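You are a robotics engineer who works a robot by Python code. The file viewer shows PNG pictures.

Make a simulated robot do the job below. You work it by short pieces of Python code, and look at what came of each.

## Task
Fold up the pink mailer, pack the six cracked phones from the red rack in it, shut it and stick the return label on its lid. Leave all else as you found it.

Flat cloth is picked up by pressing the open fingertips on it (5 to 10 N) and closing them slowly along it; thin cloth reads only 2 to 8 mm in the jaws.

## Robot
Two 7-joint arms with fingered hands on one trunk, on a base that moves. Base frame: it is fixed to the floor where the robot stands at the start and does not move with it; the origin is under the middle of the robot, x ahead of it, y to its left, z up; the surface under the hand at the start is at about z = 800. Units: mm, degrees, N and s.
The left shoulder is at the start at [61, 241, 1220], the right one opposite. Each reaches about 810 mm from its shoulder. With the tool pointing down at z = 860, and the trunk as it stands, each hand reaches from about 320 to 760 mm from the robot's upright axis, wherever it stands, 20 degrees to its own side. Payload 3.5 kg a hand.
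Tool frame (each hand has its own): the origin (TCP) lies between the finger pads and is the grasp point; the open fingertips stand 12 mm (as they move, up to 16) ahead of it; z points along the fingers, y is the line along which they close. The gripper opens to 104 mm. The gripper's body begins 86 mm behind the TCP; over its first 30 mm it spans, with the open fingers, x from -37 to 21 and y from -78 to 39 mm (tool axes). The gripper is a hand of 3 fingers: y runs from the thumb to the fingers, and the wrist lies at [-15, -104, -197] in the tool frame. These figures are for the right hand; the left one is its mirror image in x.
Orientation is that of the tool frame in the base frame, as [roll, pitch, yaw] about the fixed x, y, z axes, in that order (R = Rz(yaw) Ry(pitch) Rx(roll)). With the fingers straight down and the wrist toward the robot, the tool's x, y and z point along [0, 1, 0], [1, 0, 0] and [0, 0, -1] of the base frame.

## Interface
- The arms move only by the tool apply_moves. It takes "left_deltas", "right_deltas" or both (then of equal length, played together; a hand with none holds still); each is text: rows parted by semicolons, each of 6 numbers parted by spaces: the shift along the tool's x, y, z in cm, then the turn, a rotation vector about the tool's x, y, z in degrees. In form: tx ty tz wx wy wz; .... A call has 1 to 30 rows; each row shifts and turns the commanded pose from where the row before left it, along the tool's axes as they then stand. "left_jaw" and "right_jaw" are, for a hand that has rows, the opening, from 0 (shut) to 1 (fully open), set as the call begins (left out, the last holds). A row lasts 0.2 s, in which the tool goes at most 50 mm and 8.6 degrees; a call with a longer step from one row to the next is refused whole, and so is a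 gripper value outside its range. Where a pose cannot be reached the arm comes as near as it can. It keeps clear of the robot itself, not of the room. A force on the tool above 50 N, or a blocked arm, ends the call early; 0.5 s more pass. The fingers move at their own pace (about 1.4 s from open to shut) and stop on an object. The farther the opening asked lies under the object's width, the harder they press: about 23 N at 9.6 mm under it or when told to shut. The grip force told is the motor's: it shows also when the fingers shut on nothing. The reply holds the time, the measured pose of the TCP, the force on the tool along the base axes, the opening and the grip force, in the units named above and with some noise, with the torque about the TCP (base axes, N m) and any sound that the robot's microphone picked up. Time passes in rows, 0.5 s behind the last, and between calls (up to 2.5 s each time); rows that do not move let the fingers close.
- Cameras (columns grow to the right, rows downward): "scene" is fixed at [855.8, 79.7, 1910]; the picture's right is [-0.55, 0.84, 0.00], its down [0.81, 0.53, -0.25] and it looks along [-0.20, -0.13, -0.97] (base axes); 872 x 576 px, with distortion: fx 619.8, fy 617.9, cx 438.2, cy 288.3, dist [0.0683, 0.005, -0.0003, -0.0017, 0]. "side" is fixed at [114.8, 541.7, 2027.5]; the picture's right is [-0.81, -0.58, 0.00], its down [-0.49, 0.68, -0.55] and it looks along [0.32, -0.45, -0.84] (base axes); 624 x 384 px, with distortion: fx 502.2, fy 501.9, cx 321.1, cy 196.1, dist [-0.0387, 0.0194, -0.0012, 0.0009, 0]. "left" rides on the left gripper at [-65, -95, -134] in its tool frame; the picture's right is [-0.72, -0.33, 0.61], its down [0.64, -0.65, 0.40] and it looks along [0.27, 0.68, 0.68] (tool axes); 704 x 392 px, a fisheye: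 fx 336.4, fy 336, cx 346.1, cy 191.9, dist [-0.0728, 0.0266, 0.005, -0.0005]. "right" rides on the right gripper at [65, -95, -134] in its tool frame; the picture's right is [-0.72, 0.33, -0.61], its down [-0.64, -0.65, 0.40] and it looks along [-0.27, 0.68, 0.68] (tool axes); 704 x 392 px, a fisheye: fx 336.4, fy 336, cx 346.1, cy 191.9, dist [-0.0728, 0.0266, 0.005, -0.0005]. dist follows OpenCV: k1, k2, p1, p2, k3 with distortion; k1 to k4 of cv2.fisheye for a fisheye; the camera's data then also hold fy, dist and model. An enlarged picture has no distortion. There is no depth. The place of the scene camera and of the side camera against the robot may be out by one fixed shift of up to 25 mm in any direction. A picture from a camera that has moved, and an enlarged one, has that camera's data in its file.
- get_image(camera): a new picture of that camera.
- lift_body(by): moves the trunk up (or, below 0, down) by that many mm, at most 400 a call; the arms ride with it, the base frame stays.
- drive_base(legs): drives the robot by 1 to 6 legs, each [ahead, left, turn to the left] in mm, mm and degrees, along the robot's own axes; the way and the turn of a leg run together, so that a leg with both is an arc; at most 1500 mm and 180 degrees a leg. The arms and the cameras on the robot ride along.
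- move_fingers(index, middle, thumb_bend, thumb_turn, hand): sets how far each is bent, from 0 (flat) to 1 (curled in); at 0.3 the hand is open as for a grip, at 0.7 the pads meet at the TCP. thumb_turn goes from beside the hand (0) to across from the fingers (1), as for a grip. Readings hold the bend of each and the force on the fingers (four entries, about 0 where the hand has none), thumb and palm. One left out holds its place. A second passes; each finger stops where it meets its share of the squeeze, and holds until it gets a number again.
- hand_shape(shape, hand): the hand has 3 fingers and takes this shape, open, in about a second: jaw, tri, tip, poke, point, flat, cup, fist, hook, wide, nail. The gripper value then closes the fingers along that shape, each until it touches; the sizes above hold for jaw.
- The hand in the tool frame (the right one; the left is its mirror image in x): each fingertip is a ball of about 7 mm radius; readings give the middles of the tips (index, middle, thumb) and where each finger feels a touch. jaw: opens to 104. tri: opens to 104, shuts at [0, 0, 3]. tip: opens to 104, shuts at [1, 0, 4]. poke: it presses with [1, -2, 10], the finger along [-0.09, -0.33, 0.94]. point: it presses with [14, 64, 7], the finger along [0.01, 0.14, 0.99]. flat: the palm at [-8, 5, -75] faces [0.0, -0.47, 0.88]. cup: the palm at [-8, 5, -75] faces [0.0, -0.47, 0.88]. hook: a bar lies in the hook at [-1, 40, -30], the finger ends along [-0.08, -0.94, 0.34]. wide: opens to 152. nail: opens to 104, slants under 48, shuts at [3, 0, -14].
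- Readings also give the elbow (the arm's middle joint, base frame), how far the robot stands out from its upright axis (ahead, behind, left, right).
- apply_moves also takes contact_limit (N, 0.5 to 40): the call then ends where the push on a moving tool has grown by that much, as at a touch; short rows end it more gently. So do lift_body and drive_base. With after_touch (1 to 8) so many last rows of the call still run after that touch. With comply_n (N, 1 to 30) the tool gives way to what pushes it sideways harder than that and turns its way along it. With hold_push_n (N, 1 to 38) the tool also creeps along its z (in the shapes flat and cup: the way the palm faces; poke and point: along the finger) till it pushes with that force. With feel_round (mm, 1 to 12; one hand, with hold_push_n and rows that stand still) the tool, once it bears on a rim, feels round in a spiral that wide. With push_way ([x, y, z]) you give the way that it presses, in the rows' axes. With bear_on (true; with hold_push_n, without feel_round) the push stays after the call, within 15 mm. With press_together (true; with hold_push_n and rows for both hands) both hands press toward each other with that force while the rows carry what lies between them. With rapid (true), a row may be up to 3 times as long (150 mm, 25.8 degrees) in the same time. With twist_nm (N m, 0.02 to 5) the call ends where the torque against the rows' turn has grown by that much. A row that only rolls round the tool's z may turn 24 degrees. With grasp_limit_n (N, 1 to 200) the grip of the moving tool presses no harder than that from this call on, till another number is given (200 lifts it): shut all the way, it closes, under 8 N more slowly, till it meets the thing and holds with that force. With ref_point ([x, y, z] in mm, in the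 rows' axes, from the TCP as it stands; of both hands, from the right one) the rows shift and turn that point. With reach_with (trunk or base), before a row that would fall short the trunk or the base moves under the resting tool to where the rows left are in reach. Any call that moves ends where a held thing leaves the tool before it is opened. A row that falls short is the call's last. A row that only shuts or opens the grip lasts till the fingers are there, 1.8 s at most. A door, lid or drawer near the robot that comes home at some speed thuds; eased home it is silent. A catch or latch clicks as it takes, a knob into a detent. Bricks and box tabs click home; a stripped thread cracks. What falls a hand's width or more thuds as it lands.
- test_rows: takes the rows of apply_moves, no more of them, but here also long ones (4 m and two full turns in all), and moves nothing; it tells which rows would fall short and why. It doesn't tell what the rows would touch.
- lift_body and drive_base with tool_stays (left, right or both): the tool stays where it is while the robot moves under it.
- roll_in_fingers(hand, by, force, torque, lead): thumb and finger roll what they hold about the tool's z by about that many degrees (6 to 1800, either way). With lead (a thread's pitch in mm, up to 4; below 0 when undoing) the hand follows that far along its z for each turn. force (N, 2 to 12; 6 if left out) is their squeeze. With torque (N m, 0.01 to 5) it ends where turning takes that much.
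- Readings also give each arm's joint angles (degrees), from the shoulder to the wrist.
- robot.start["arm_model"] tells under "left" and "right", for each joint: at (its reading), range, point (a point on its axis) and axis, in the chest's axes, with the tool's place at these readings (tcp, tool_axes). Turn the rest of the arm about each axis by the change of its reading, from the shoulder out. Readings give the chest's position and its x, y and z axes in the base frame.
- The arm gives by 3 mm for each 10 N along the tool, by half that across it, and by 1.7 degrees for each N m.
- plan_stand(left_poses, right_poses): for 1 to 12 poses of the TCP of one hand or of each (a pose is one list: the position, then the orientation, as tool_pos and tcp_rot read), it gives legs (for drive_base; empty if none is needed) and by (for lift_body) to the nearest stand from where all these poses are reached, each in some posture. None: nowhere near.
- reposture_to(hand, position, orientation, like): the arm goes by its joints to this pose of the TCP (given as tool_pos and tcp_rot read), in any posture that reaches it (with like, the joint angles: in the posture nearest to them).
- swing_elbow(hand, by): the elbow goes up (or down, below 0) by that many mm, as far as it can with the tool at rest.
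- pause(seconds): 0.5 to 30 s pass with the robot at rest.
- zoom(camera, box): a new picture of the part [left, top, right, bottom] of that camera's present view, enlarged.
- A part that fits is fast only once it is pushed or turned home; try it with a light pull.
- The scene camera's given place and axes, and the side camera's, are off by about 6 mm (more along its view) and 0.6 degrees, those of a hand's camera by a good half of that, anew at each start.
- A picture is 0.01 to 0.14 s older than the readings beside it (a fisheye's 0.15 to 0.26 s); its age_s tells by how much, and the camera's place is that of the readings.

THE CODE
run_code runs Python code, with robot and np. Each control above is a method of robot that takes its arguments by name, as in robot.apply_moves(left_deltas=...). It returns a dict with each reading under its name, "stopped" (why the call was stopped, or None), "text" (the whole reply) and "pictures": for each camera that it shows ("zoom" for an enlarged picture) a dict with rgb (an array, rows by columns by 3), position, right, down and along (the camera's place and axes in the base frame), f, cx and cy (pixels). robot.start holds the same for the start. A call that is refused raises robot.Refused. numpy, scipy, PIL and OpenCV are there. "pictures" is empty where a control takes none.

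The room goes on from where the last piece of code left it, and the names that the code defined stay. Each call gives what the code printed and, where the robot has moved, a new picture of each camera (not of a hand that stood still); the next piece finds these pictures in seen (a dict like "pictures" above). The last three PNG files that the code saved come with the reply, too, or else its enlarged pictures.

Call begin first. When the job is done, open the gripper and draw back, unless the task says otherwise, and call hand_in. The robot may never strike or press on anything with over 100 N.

Request:
begin()

```text
The code runs in /workdir/runs/start0.
clock: 0.0
left_tool_pos: [559.3, 96.0, 1176.4]
left_tcp_rot: [180.0, 0.0, 90.0]
left_force: [0.1, -0.1, 0.8]
left_torque: [-0.03, -0.01, -0.03]
left_gripper_width: 103.8
left_gripper_force: 0.1
left_shape: jaw
left_bend: [0.3, 0.3, 0.3, 0.97]
left_finger forces: [0.0, 0.1, 0.1, 0.0, 0.0, 0.0]
left_fingertips: [[-5.9, 58.1, 3.3], [11.1, 59.4, 3.6], [0.5, -59.2, 2.4]]
left_joint angles: [84.3, 12.3, -40.8, 92.9, 37.3, -115.2, 45.7]
left_elbow: [358.4, 283.7, 1179.3]
right_tool_pos: [435.7, -307.4, 1065.8]
right_tcp_rot: [180.0, 0.0, 90.0]
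right_force: [0.2, 0.3, -0.1]
right_torque: [0.01, 0.0, 0.0]
right_gripper_width: 103.6
right_gripper_force: 0.1
right_shape: jaw
right_bend: [0.3, 0.3, 0.3, 0.97]
right_finger forces: [0.0, 0.0, 0.1, 0.0, 0.0, 0.0]
right_fingertips: [[6.2, 57.5, 3.1], [-10.8, 59.0, 4.5], [0.0, -58.8, 1.9]]
right_joint angles: [38.2, 42.9, -2.7, 132.9, 47.4, -113.8, 32.3]
right_elbow: [202.5, -446.4, 1047.5]
trunk travel left (down, up): [-317.0, 437.0]
robot x, y, heading: [1.4, 0.2, 0.1]
stands out: [635.0, 240.0, 357.0, 521.0]
chest position: [41.6, 0.2, 1222.7]
chest axes: [[0.9934, 0.0, -0.1144], [0.0, 1.0, 0.0], [0.1144, 0.0, 0.9934]]
at 0 s; pictures: scene, right, left, side
```

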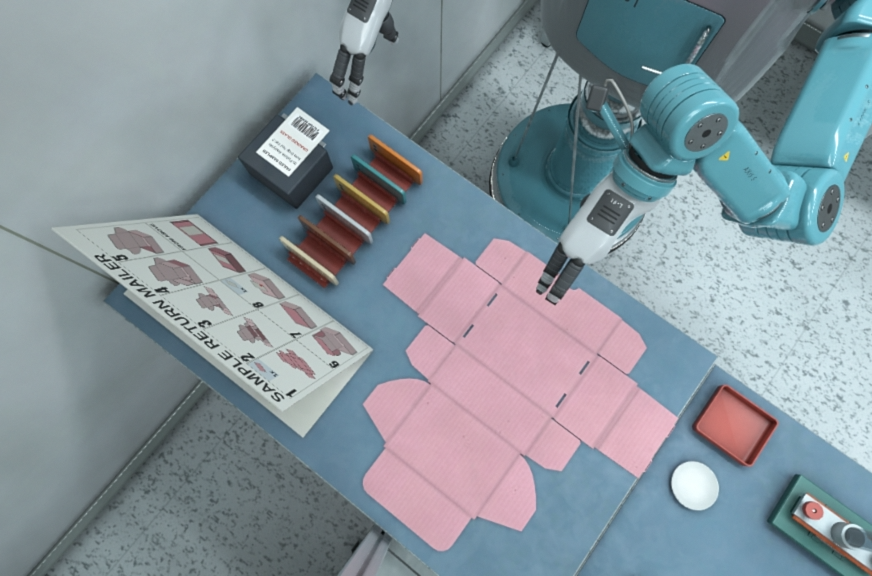

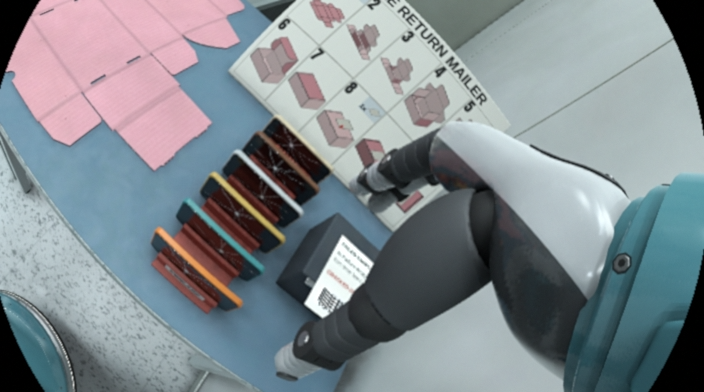

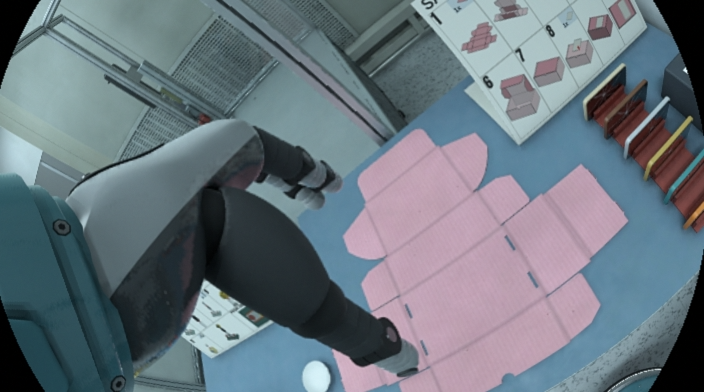

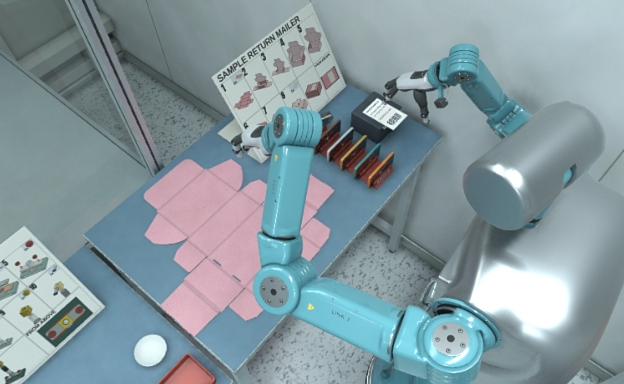

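```python
import numpy as np, cv2, time
from PIL import Image
print(robot.start.keys())
print(robot.start['arm_model'])
r=robot.zoom(camera='right',box=[225,0,520,230])
r=robot.zoom(camera='side',box=[205,0,355,150])
r=robot.zoom(camera='scene',box=[50,200,380,440])
```

```text
dict_keys(['stopped', 'text', 'clock', 'left_tool_pos', 'left_tcp_rot', 'left_force', 'left_torque', 'left_gripper_width', 'left_gripper_force', 'left_shape', 'left_bend', 'left_finger forces', 'left_fingertips', 'left_joint angles', 'left_elbow', 'right_tool_pos', 'right_tcp_rot', 'right_force', 'right_torque', 'right_gripper_width', 'right_gripper_force', 'right_shape', 'right_bend', 'right_finger forces', 'right_fingertips', 'right_joint angles', 'right_elbow', 'trunk travel left (down, up)', 'robot x, y, heading', 'stands out', 'chest position', 'chest axes', 'pictures', 'arm_model'])
{'left': {'at': [84.33, 12.35, -40.78, 92.85, 37.34, -115.17, 45.72], 'range': [[-66.0, 170.0], [-23.0, 147.0], [-147.0, 147.0], [2.0, 144.0], [-164.0, 164.0], [-115.0, 115.0], [-172.0, 172.0]], 'point': [[20.0, 173.5, 0.0], [20.0, 240.5, 0.0], [108.0, 259.9, -8.7], [319.3, 286.7, -7.9], [362.2, 234.2, 56.6], [393.5, 111.5, 197.4], [431.4, 111.5, 157.6]], 'axis': [[0.0, -1.0, 0.0], [0.0989, 0.0, 0.9951], [-0.9721, -0.2138, 0.0966], [0.0965, -0.7397, -0.666], [-0.1652, 0.6479, -0.7436], [-0.5186, -0.6983, -0.4933], [-0.689, -0.0003, 0.7248]], 'slides': [False, False, False, False, False, False, False], 'tcp': [519.8, 96.5, 13.4], 'tool_axes': [[-0.0003, 1.0, 0.0001], [0.9935, 0.0003, 0.1141], [0.1141, 0.0001, -0.9935]]}, 'right': {'at': [38.22, 42.93, -2.74, 132.89, 47.36, -113.85, 32.29], 'range': [[-66.0, 170.0], [-23.0, 147.0], [-147.0, 147.0], [2.0, 144.0], [-164.0, 164.0], [-115.0, 115.0], [-172.0, 172.0]],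 'point': [[20.0, -173.5, 0.0], [20.0, -240.5, 0.0], [61.0, -302.2, -52.1], [179.7, -444.9, -156.5], [230.1, -415.0, -83.5], [283.4, -322.4, 72.8], [321.3, -322.4, 33.0]], 'axis': [[0.0, -1.0, 0.0], [-0.7857, 0.0, -0.6186], [0.4529, -0.6811, -0.5753], [-0.3833, -0.7313, 0.5641], [0.2814, 0.4892, 0.8255], [0.3875, -0.8449, 0.3687], [0.6891, -0.0001, -0.7246]], 'slides': [False, False, False, False, False, False, False], 'tcp': [409.7, -307.3, -111.2], 'tool_axes': [[-0.0004, 1.0, -0.0006], [0.9935, 0.0005, 0.1143], [0.1143, -0.0005, -0.9935]]}}
at 0 s; pictures: 002_zoom.png, 003_zoom.png, 004_zoom.png
```

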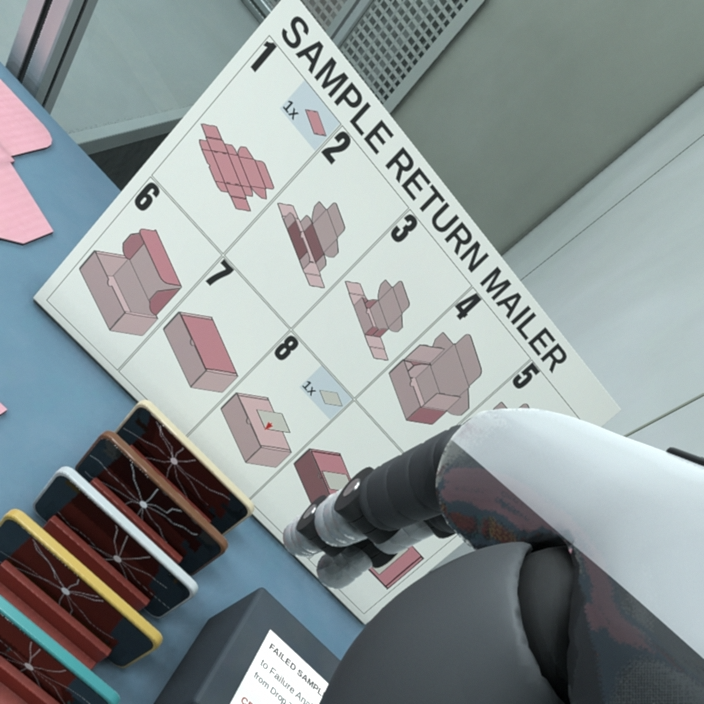

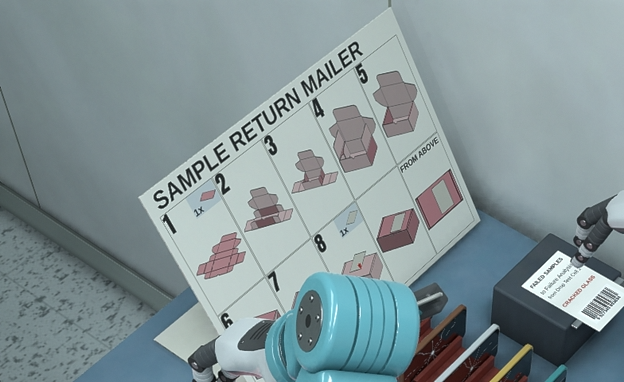

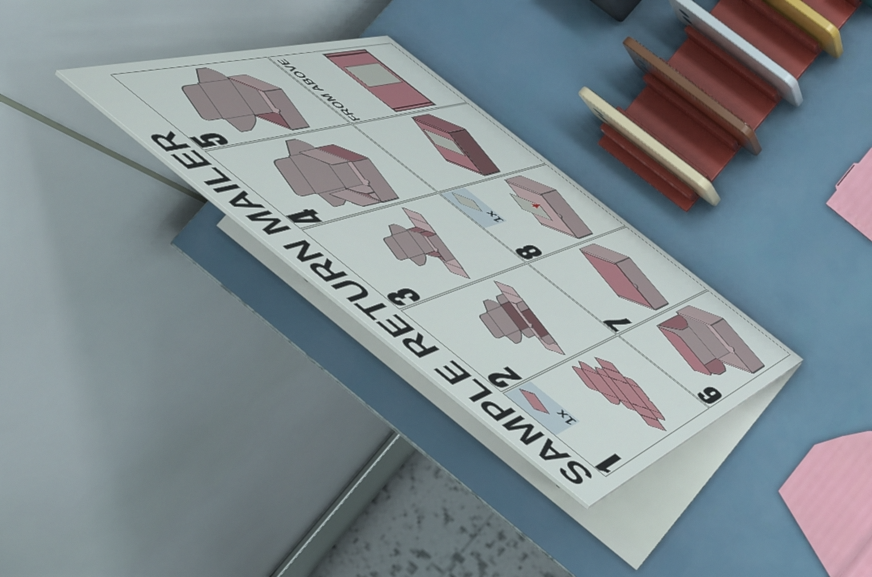

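```python
def rotsave(p,ang,name):
    im=Image.fromarray(p['rgb']).rotate(ang,resample=Image.BICUBIC,expand=False)
    im.save(name)
r=robot.zoom(camera='right',box=[300,0,420,110]); rotsave(r['pictures']['zoom'],48,'a.png')
r=robot.zoom(camera='right',box=[370,45,475,145]); rotsave(r['pictures']['zoom'],48,'b.png')
r=robot.zoom(camera='right',box=[240,30,370,160]); rotsave(r['pictures']['zoom'],48,'c.png')
print({k:v for k,v in r['pictures']['zoom'].items() if k!='rgb'})
print({k:v for k,v in robot.start['pictures']['right'].items() if k!='rgb'})
print({k:v for k,v in robot.start['pictures']['scene'].items() if k!='rgb'})
```

```text
{'position': array([ 339.9, -242.6, 1199.4]), 'right': array([ 0.326 , -0.7186,  0.6143]), 'down': array([-0.6522, -0.6413, -0.4042]), 'along': array([ 0.6843, -0.2689, -0.6777]), 'f': 1521.0, 'cx': 570.0, 'cy': 849.3, 'age_s': 0.197}
{'position': array([ 339.9, -242.6, 1199.4]), 'right': array([ 0.326 , -0.7186,  0.6143]), 'down': array([-0.6522, -0.6413, -0.4042]), 'along': array([ 0.6843, -0.2689, -0.6777]), 'f': 336.4, 'cx': 346.1, 'cy': 191.9, 'fy': 336.0, 'dist': array([-0.0728,  0.0266,  0.005 , -0.0005]), 'model': 'fisheye', 'age_s': 0.197}
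{'position': array([ 855.8,   79.7, 1910. ]), 'right': array([-0.5495,  0.8355,  0.    ]), 'down': array([ 0.81  ,  0.5327, -0.2452]), 'along': array([-0.2048, -0.1347, -0.9695]), 'f': 619.8, 'cx': 438.2, 'cy': 288.3, 'fy': 617.9, 'dist': array([ 0.0683,  0.005 , -0.0003, -0.0017,  0.    ]), 'model': 'radial', 'age_s': 0.119}
at 0 s; pictures: a.png, b.png, c.png
```

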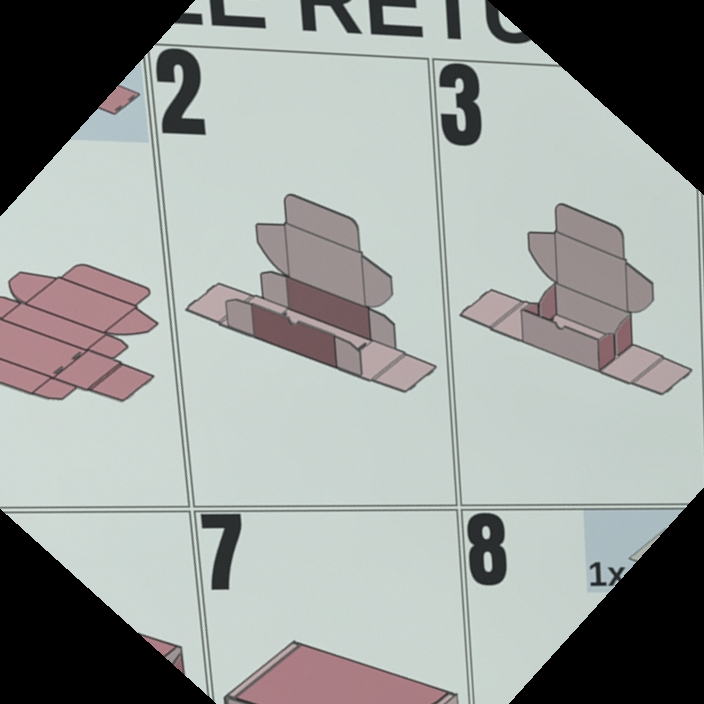

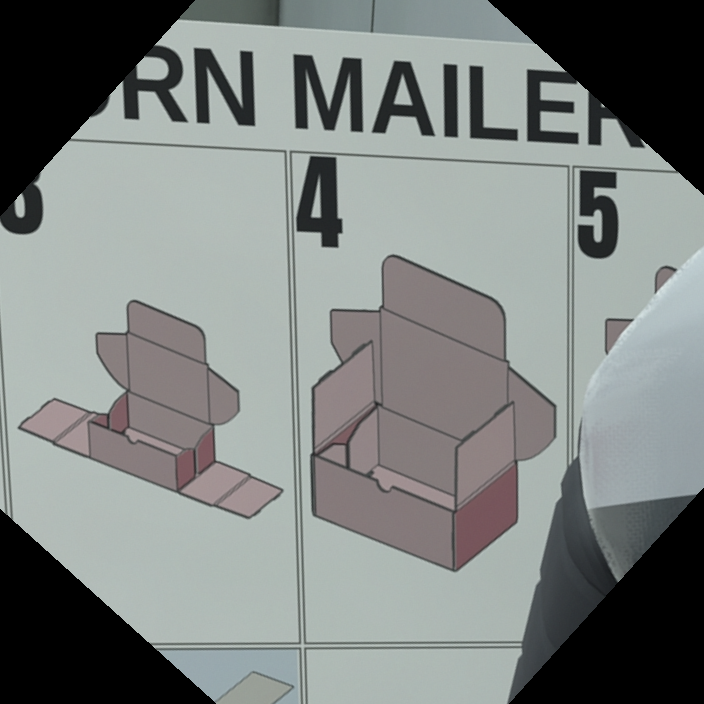

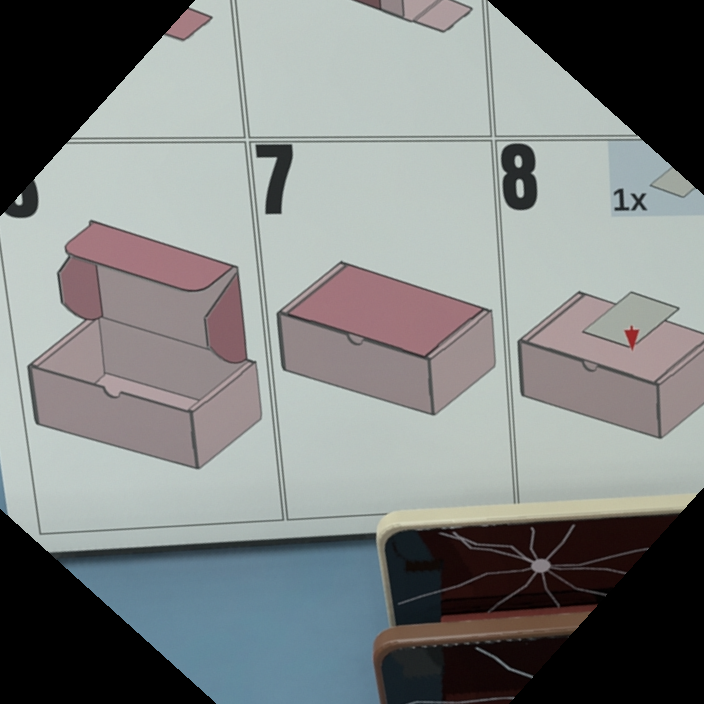

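```python
r=robot.zoom(camera='side',box=[270,15,350,100]); Image.fromarray(r['pictures']['zoom']['rgb']).resize((1248,768),Image.BICUBIC).save('a.png')
r=robot.zoom(camera='scene',box=[350,220,690,560]); Image.fromarray(r['pictures']['zoom']['rgb']).save('b.png')
r=robot.zoom(camera='scene',box=[230,90,440,300]); Image.fromarray(r['pictures']['zoom']['rgb']).save('c.png')
```

```text
at 0 s; pictures: a.png, b.png, c.png
```

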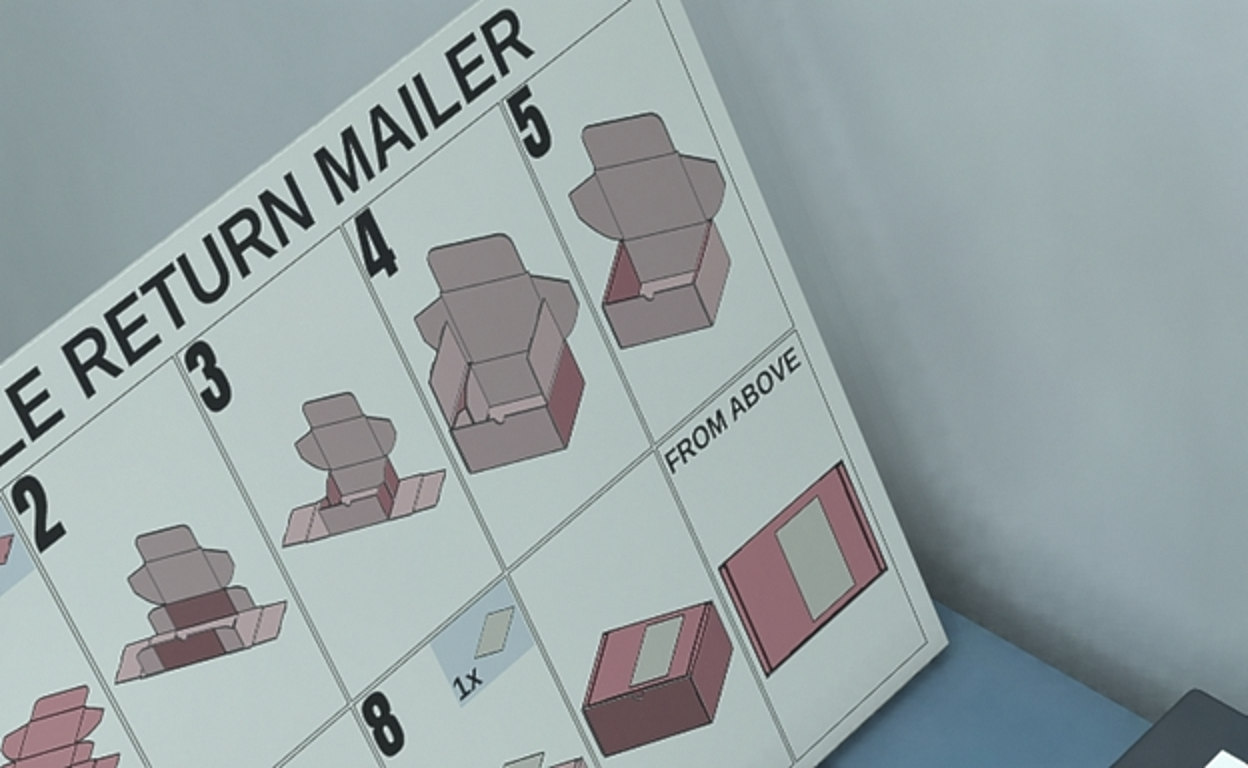

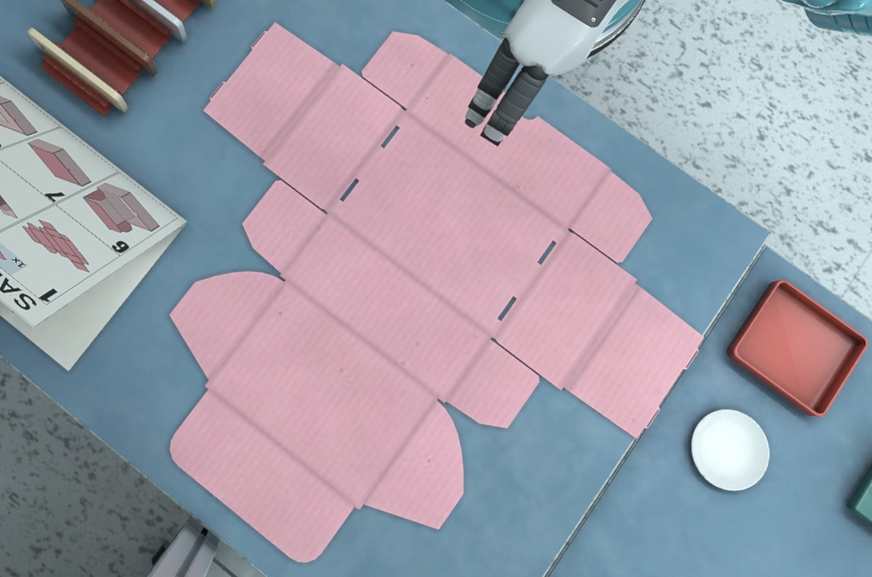

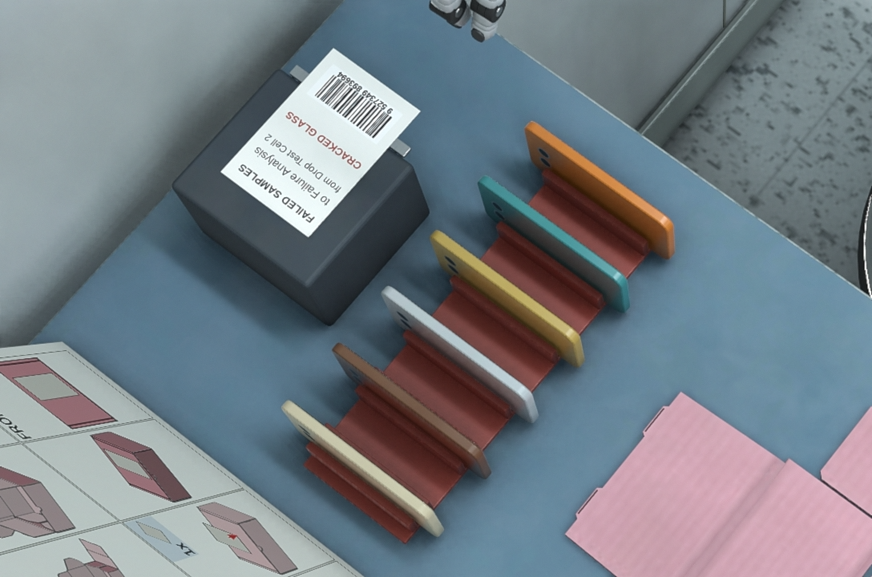

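```python
from scipy.spatial.transform import Rotation as Rot, Slerp
from PIL import ImageDraw
np.set_printoptions(precision=1,suppress=True,linewidth=160)
def proj(p,P):
    P=np.atleast_2d(np.asarray(P,float)); d=P-p['position']
    x=d@p['right']; y=d@p['down']; z=d@p['along']
    m=p.get('model'); fx=p['f']; fy=p.get('fy',fx)
    if m=='fisheye':
        r=np.hypot(x,y); th=np.arctan2(r,z); k=p['dist']
        td=th*(1+k[0]*th**2+k[1]*th**4+k[2]*th**6+k[3]*th**8); s=td/np.maximum(r,1e-9)
        u=x*s; v=y*s
    else:
        u=x/z; v=y/z
        if m=='radial':
            k1,k2,p1,p2,k3=p['dist']; r2=u*u+v*v; c=1+k1*r2+k2*r2**2+k3*r2**3
            u,v=u*c+2*p1*u*v+p2*(r2+2*u*u), v*c+p1*(r2+2*v*v)+2*p2*u*v
    return np.stack([fx*u+p['cx'],fy*v+p['cy']],-1)
def ray(p,uv):
    uv=np.asarray(uv,float); m=p.get('model'); fx=p['f']; fy=p.get('fy',fx)
    K=np.array([[fx,0,p['cx']],[0,fy,p['cy']],[0,0,1]])
    if m=='fisheye':
        u=(uv[0]-p['cx'])/fx; v=(uv[1]-p['cy'])/fy; td=np.hypot(u,v); k=p['dist']; th=td
        for _ in range(30):
            f=th*(1+k[0]*th**2+k[1]*th**4+k[2]*th**6+k[3]*th**8)-td
            df=1+3*k[0]*th**2+5*k[1]*th**4+7*k[2]*th**6+9*k[3]*th**8; th-=f/df
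        s=np.sin(th)/max(td,1e-9); d=np.array([u*s,v*s,np.cos(th)])
    elif m=='radial':
        q=cv2.undistortPoints(uv.reshape(1,1,2),K,np.asarray(p['dist'])).ravel(); d=np.array([q[0],q[1],1])
    else: d=np.array([(uv[0]-p['cx'])/fx,(uv[1]-p['cy'])/fy,1])
    w=d[0]*p['right']+d[1]*p['down']+d[2]*p['along']
    return p['position'],w/np.linalg.norm(w)
def onz(p,uv,z=800):
    o,w=ray(p,uv); return o+w*(z-o[2])/w[2]
def tri(*pairs):
    A=np.zeros((3,3)); b=np.zeros(3); rs=[]
    for p,uv in pairs:
        o,w=ray(p,uv); M=np.eye(3)-np.outer(w,w); A+=M; b+=M@o; rs.append((o,M))
    X=np.linalg.solve(A,b); return X,[round(float(np.linalg.norm(M@(X-o))),1) for o,M in rs]
def ortho(p,x0,x1,y0,y1,z=800,s=1.5,name=None,grid=50):
    # picture: up = +x, left = +y
    xs=np.arange(x1,x0,-1/s); ys=np.arange(y1,y0,-1/s)
    X,Y=np.meshgrid(xs,ys,indexing='ij'); P=np.stack([X.ravel(),Y.ravel(),np.full(X.size,z)],-1)
    uv=proj(p,P).astype(np.float32)
    im=cv2.remap(p['rgb'],uv[:,0].reshape(X.shape),uv[:,1].reshape(X.shape),cv2.INTER_CUBIC)
    if name:
        I=Image.fromarray(im); d=ImageDraw.Draw(I,'RGBA')
        if grid:
            for x in range(int(np.ceil(x0/grid))*grid,int(x1),grid):
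                d.line([(0,(x1-x)*s),(I.width,(x1-x)*s)],fill=(0,0,0,50)); d.text((2,(x1-x)*s),str(x),fill=(255,255,0,255))
            for y in range(int(np.ceil(y0/grid))*grid,int(y1),grid):
                d.line([((y1-y)*s,0),((y1-y)*s,I.height)],fill=(0,0,0,50)); d.text(((y1-y)*s+2,2),str(y),fill=(255,255,0,255))
        I.save(name)
    return im
S0=robot.start['pictures']
pz=robot.zoom(camera='scene',box=[350,220,690,560])['pictures']['zoom']
ortho(pz,300,950,-220,480,name='a.png')
ortho(S0['left'],300,950,-220,480,name='b.png')
ortho(S0['scene'],250,1000,-620,700,s=1,name='c.png')
```

```text
at 0 s; pictures: a.png, b.png, c.png
```

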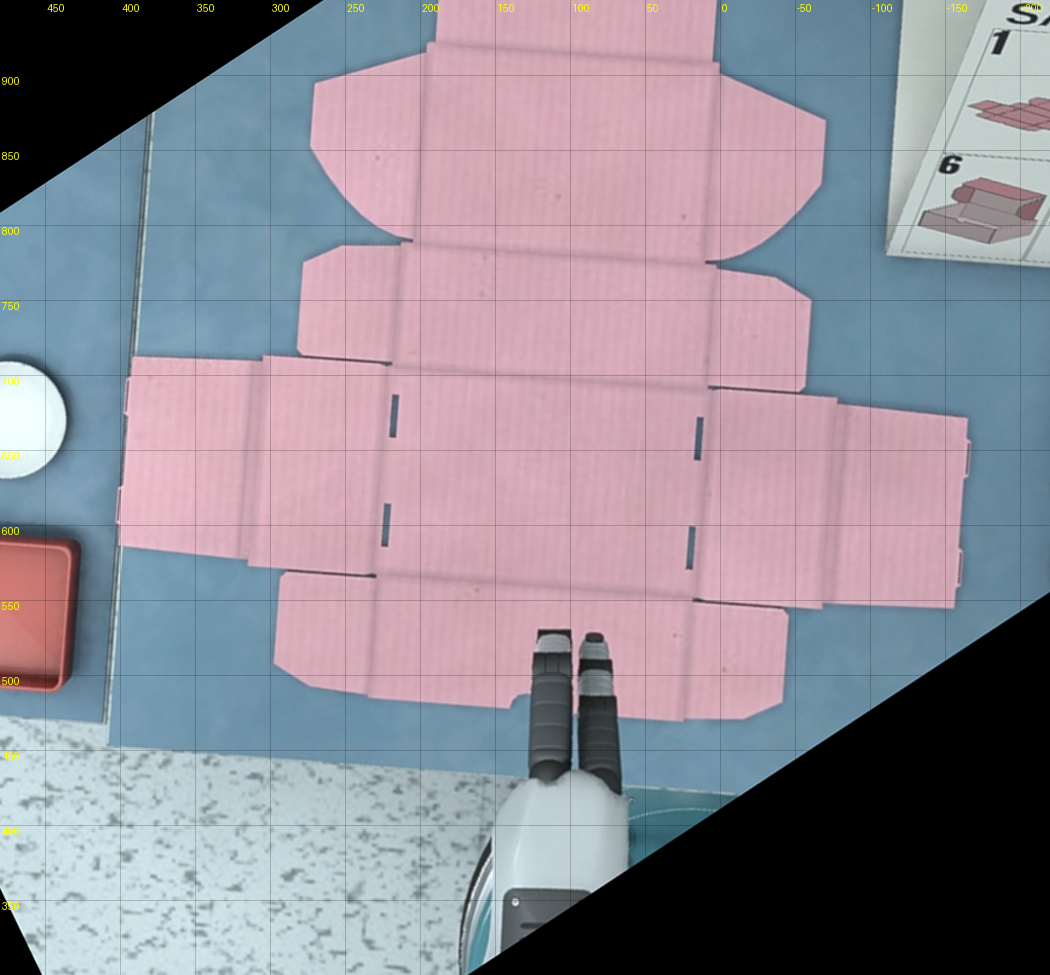

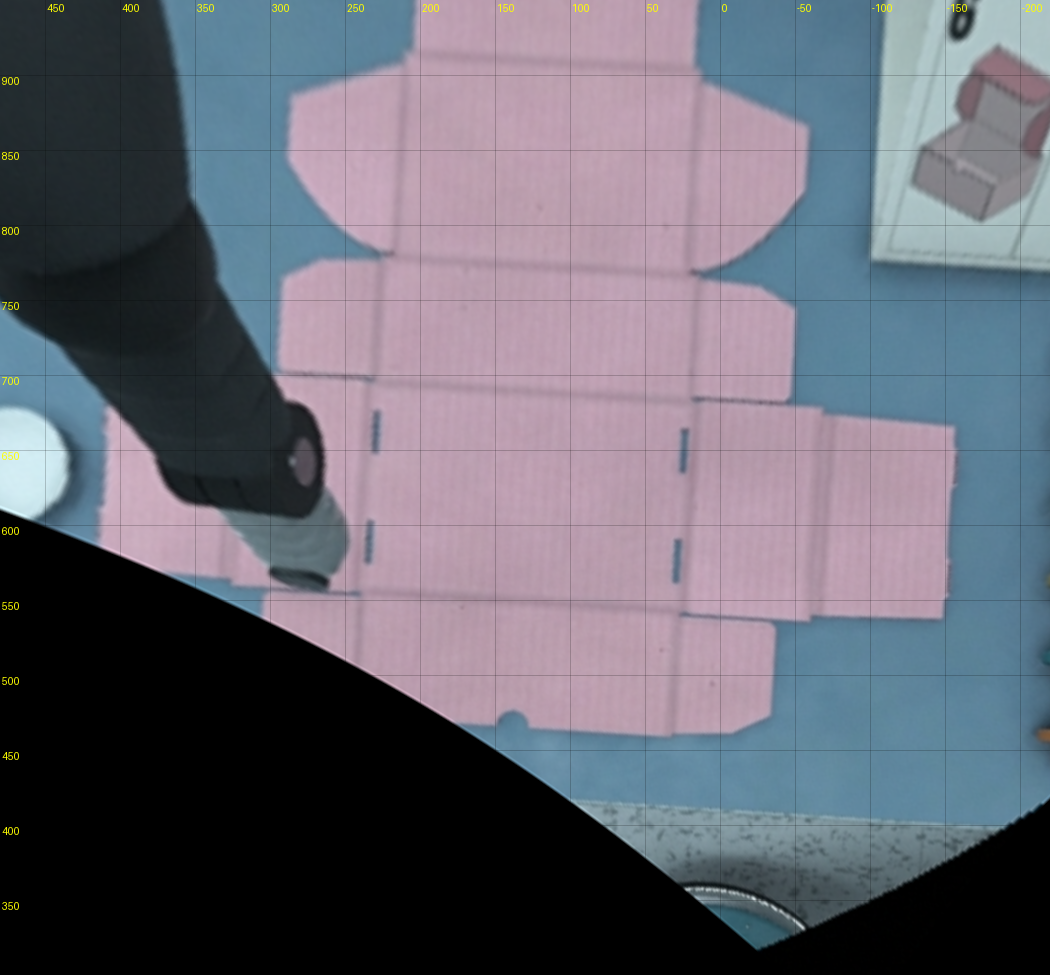

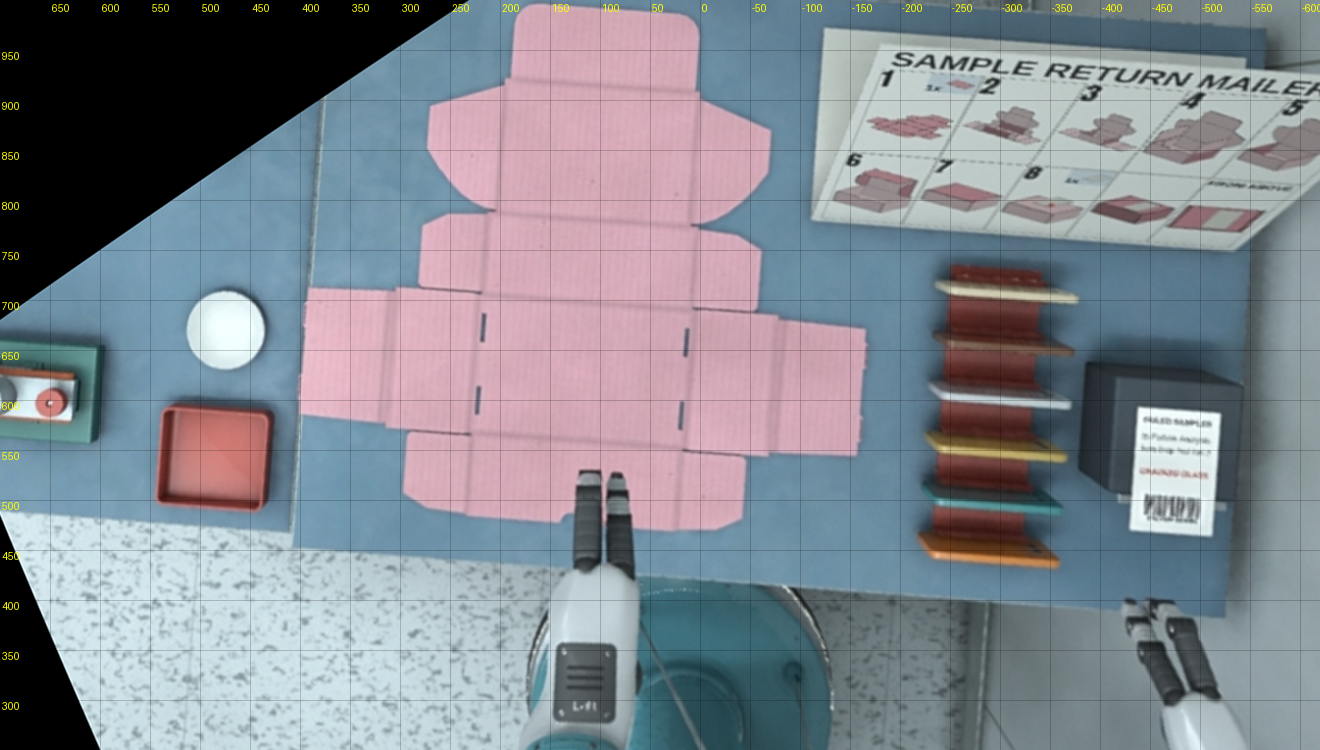

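```python
H={'l':'left','r':'right'}
ST={'last':robot.start}; CMD={}
def RPY(r): return Rot.from_euler('xyz',r,degrees=True).as_matrix()
def toRPY(R): return Rot.from_matrix(R).as_euler('xyz',degrees=True)
def meas(h,r=None):
    r=r or ST['last']; return np.array(r[H[h]+'_tool_pos'],float),RPY(r[H[h]+'_tcp_rot'])
def sync(h=None):
    for k in (h or 'lr'): CMD[k]=meas(k)
sync()
def rv(v): return Rot.from_rotvec(np.radians(v)).as_matrix()
def Rx(a): return rv([a,0,0])
def Ry(a): return rv([0,a,0])
def Rz(a): return rv([0,0,a])
def unit(v): v=np.asarray(v,float); return v/np.linalg.norm(v)
def Rzy(z,y):
    z=unit(z); y=np.asarray(y,float); y=unit(y-z*(y@z)); return np.stack([np.cross(y,z),y,z],1)
DOWN=RPY([180,0,90])
def ang(A,B): return np.degrees(np.linalg.norm(Rot.from_matrix(A.T@B).as_rotvec()))
def interp(a,b,t):
    w=Rot.from_matrix(a[1].T@b[1]).as_rotvec()
    return a[0]+(np.asarray(b[0],float)-a[0])*t, a[1]@Rot.from_rotvec(w*t).as_matrix()
def nsteps(a,b,mm,deg): return max(1,int(np.ceil(max(np.linalg.norm(np.asarray(b[0])-a[0])/mm,ang(a[1],b[1])/deg)-1e-6)))
def rows_of(start,poses):
    out=[]; p,R=start
    for q,Q in poses:
        t=R.T@(np.asarray(q)-p)/10; w=np.degrees(Rot.from_matrix(R.T@Q).as_rotvec())
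        out.append(' '.join('%.4f'%v for v in list(t)+list(w))); p,R=np.asarray(q,float),Q
    return '; '.join(out)
def upd(r):
    if 'left_tool_pos' in r: ST['last']=r
    return r
def show(hs='lr',r=None):
    r=r or ST['last']
    for h in hs:
        n=H[h]; p,R=meas(h,r)
        print(h,'p',p,'rpy',np.array(r[n+'_tcp_rot']),'F',np.array(r[n+'_force']),'w',r[n+'_gripper_width'],'gf',r[n+'_gripper_force'],'dcmd',p-CMD[h][0],round(ang(R,CMD[h][1]),1),'ff',r[n+'_finger forces'],'q',np.round(r[n+'_joint angles']).astype(int))
def extra(r):
    keys=('clock','left_','right_','trunk travel','robot x','stands out','chest ')
    return [l for l in r['text'].split('\n') if not l.startswith(keys) and l.strip()]
def dense(wl,wr,mm,deg):
    n=len(wl or wr); cur={'l':CMD['l'],'r':CMD['r']}; W={'l':wl,'r':wr}; out={'l':[],'r':[]}
    for i in range(n):
        k=max(nsteps(cur[h],W[h][i],mm,deg) for h in 'lr' if W[h])
        for h in 'lr':
            if W[h]:
                out[h]+=[interp(cur[h],W[h][i],(j+1)/k) for j in range(k)]; cur[h]=(np.asarray(W[h][i][0],float),W[h][i][1])
    return out
def go(l=None,r=None,mm=30,deg=7,lj=None,rj=None,quiet=False,**kw):
    if isinstance(l,tuple): l=[l]
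    if isinstance(r,tuple): r=[r]
    D=dense(l,r,mm,deg); hs=[h for h in 'lr' if D[h]]; n=len(D[hs[0]])
    for i in range(0,n,30):
        a=dict(kw)
        for h in hs:
            a[H[h]+'_deltas']=rows_of(CMD[h],D[h][i:i+30])
        if lj is not None: a['left_jaw']=lj
        if rj is not None: a['right_jaw']=rj
        res=upd(robot.apply_moves(**a))
        for h in hs: CMD[h]=D[h][min(i+30,n)-1]
        ex=extra(res)
        if ex and not quiet: print(ex)
        if res['stopped'] or 'hold_push_n' in kw or 'comply_n' in kw:
            if res['stopped']: print('STOPPED',res['stopped'])
            if not quiet: show(hs)
            sync(hs)
            if res['stopped']: return res
    if not quiet: show(hs)
    return res
def test(l=None,r=None,mm=1e4,deg=1e3):
    if isinstance(l,tuple): l=[l]
    if isinstance(r,tuple): r=[r]
    D=dense(l,r,mm,deg); a={H[h]+'_deltas':rows_of(CMD[h],D[h]) for h in 'lr' if D[h]}
    res=robot.test_rows(**a); print(res['text']); return res
def zoom(cam,box,name=None,rot=0):
    p=robot.zoom(camera=cam,box=[int(v) for v in box])['pictures']['zoom']
    if name: Image.fromarray(p['rgb']).rotate(rot,resample=Image.BICUBIC).save(name)
    return p
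def img(cam): return robot.get_image(camera=cam)['pictures'][cam]
zoom('scene',[500,130,700,320],'a.png'); zoom('left',[250,120,450,392],'b.png'); zoom('right',[0,0,220,180],'c.png')
test(l=(np.array([560,96,900.]),DOWN))
```

```text
every row is in reach
left fingertips at the last pose, as now bent (base frame): [[618.0, 91.0, 897.0], [619.0, 108.0, 896.0], [501.0, 96.0, 898.0]]
at 0 s; pictures: scene, side, a.png, b.png, c.png
```

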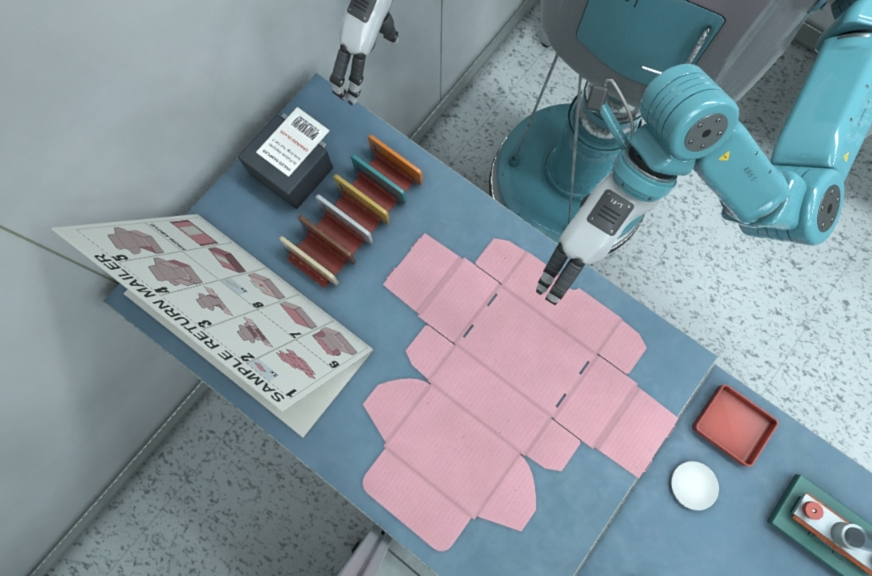

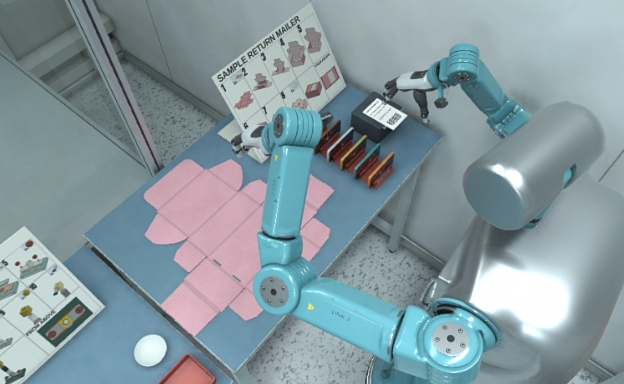

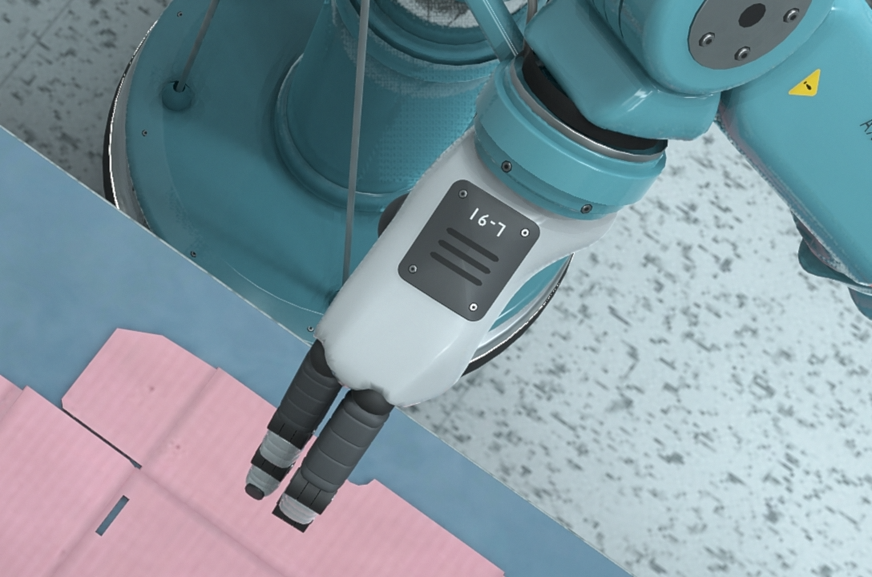

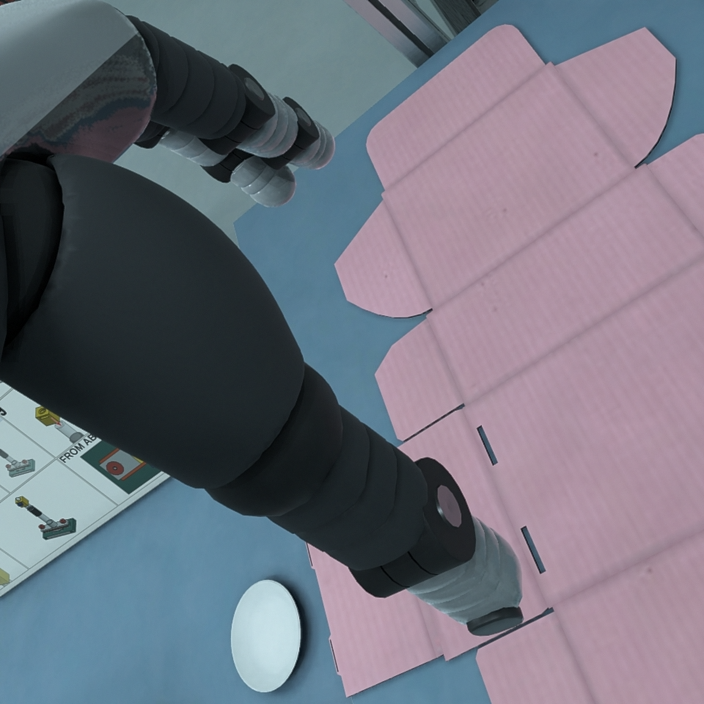

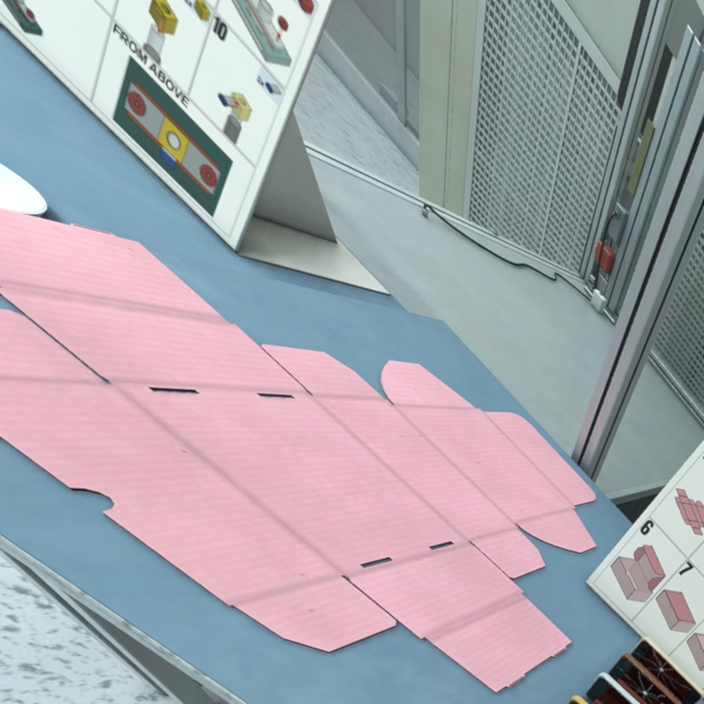

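```python
r=upd(robot.drive_base(legs=[[0,165,0],[0,0,-4]])); print(r['text']); sync()
SH={}
for s in ['nail','tip','poke','point','flat','hook','wide','jaw']:
    r=upd(robot.hand_shape(shape=s,hand='left')); SH[s]=(r['left_fingertips'],r['left_bend'],r['left_gripper_width']); print(s,SH[s])
```

```text
clock: 2.0
left_tool_pos: [564.8, 221.2, 1176.6]
left_tcp_rot: [-179.9, 0.0, 86.1]
left_force: [-0.2, -0.3, 0.6]
left_torque: [0.01, 0.0, -0.01]
left_gripper_width: 103.8
left_gripper_force: 0.1
left_shape: jaw
left_bend: [0.3, 0.3, 0.3, 0.97]
left_finger forces: [0.1, 0.0, 0.0, 0.0, 0.0, 0.1]
left_fingertips: [[-5.9, 58.1, 3.3], [11.1, 59.4, 3.6], [0.5, -59.2, 2.4]]
left_joint angles: [84.3, 12.3, -40.8, 92.8, 37.3, -115.2, 45.7]
left_elbow: [376.2, 426.4, 1177.0]
right_tool_pos: [412.4, -172.1, 1065.0]
right_tcp_rot: [180.0, 0.0, 86.0]
right_force: [0.4, 0.5, -0.1]
right_torque: [0.0, 0.01, 0.01]
right_gripper_width: 103.6
right_gripper_force: 0.0
right_shape: jaw
right_bend: [0.3, 0.3, 0.3, 0.97]
right_finger forces: [0.0, 0.0, 0.0, 0.1, 0.1, 0.1]
right_fingertips: [[6.2, 57.5, 3.1], [-10.8, 59.0, 4.5], [0.0, -58.8, 1.9]]
right_joint angles: [38.2, 42.9, -2.7, 132.9, 47.4, -113.8, 32.3]
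right_elbow: [171.7, -294.4, 1044.5]
trunk travel left (down, up): [-317.0, 437.0]
robot x, y, heading: [-1.5, 165.6, -3.8]
stands out: [635.0, 240.0, 357.0, 521.0]
chest position: [41.5, 160.8, 1223.4]
chest axes: [[0.991, -0.07, -0.1144], [0.0704, 0.9975, -0.0002], [0.1141, -0.0079, 0.9934]]
nail ([[-0.2, 58.4, 1.3], [8.6, -2.9, -45.3], [0.5, -59.2, 2.4]], [0.31, 0.92, 0.3, 0.97], 98.0)
tip ([[-0.2, 58.4, 1.3], [8.9, -2.8, -46.6], [0.0, -60.0, 2.2]], [0.31, 0.93, 0.3, 0.97], 97.8)
poke ([[-1.4, 6.2, 4.4], [9.0, -3.3, -42.2], [-11.7, 0.8, -38.0]], [0.67, 0.9, 1.0, 0.92], 0.0)
point ([[-14.0, 63.5, -1.3], [9.5, -6.9, -54.1], [-19.6, 32.7, -27.3]], [0.28, 0.98, 0.99, 0.61], 0.0)
flat ([[-10.0, 93.4, -22.3], [11.3, 98.0, -11.0], [-42.3, 55.9, -47.2]], [0.02, 0.06, 0.33, 0.15], 95.9)
hook ([[-8.5, 35.3, -15.3], [11.0, 41.0, -7.8], [-45.0, 51.3, -43.1]], [0.56, 0.48, 0.74, 0.14], 39.9)
wide ([[-6.5, 81.6, -14.2], [11.0, 79.4, -12.1], [-7.5, -77.2, -10.4]], [0.15, 0.18, 0.0, 0.79], 127.0)
jaw ([[-6.0, 60.7, 1.5], [11.1, 63.2, 1.3], [-1.5, -60.2, 1.1]], [0.29, 0.28, 0.29, 0.97], 104.1)
at 11 s; pictures: scene, right, left, side
```

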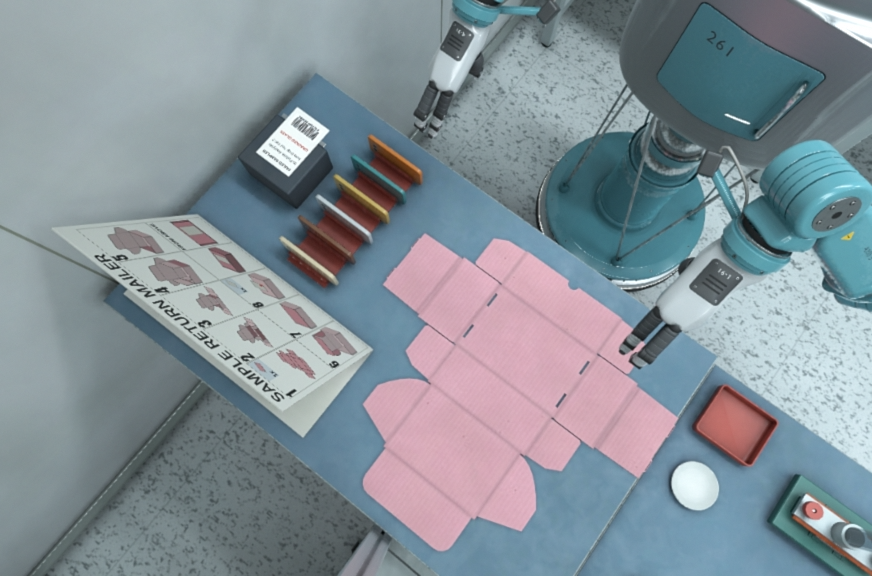

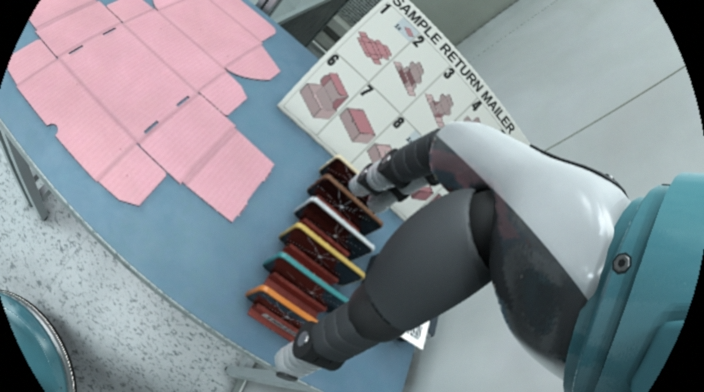

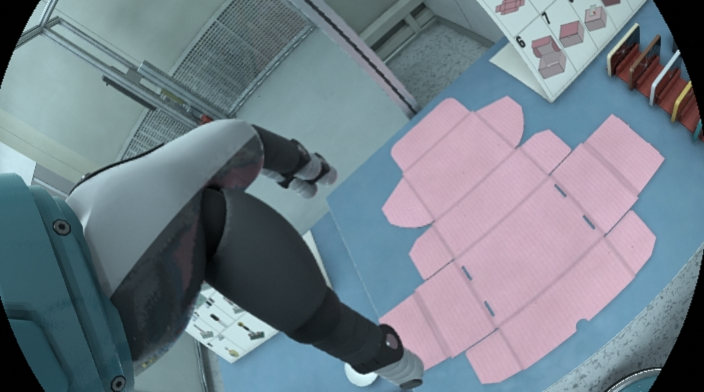

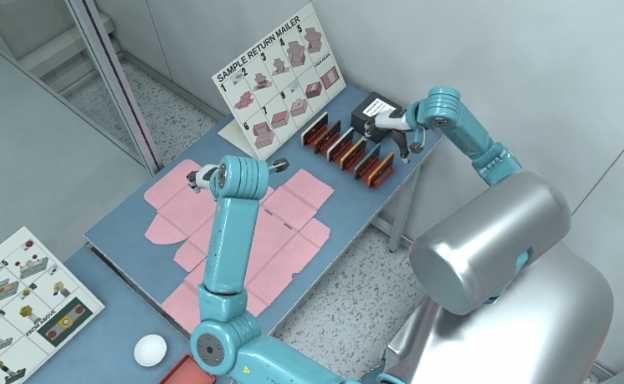

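```python
sync()
Rs=Rzy([np.cos(np.radians(-55)),np.sin(np.radians(-55)),0],[np.sin(np.radians(55)),np.cos(np.radians(55)),0])
print(Rs)
t=test(l=[(np.array([600,221,1120.]),CMD['l'][1]),(np.array([620,200,1200.]),Rs)],mm=40,deg=8)
```

```text
[[ 0.   0.8  0.6]
 [ 0.   0.6 -0.8]
 [-1.   0.   0. ]]
every row is in reach
left fingertips at the last pose, as now bent (base frame): [[670.0, 233.0, 1206.0], [672.0, 233.0, 1189.0], [570.0, 165.0, 1201.0]]
at 11 s; pictures: scene, side
```

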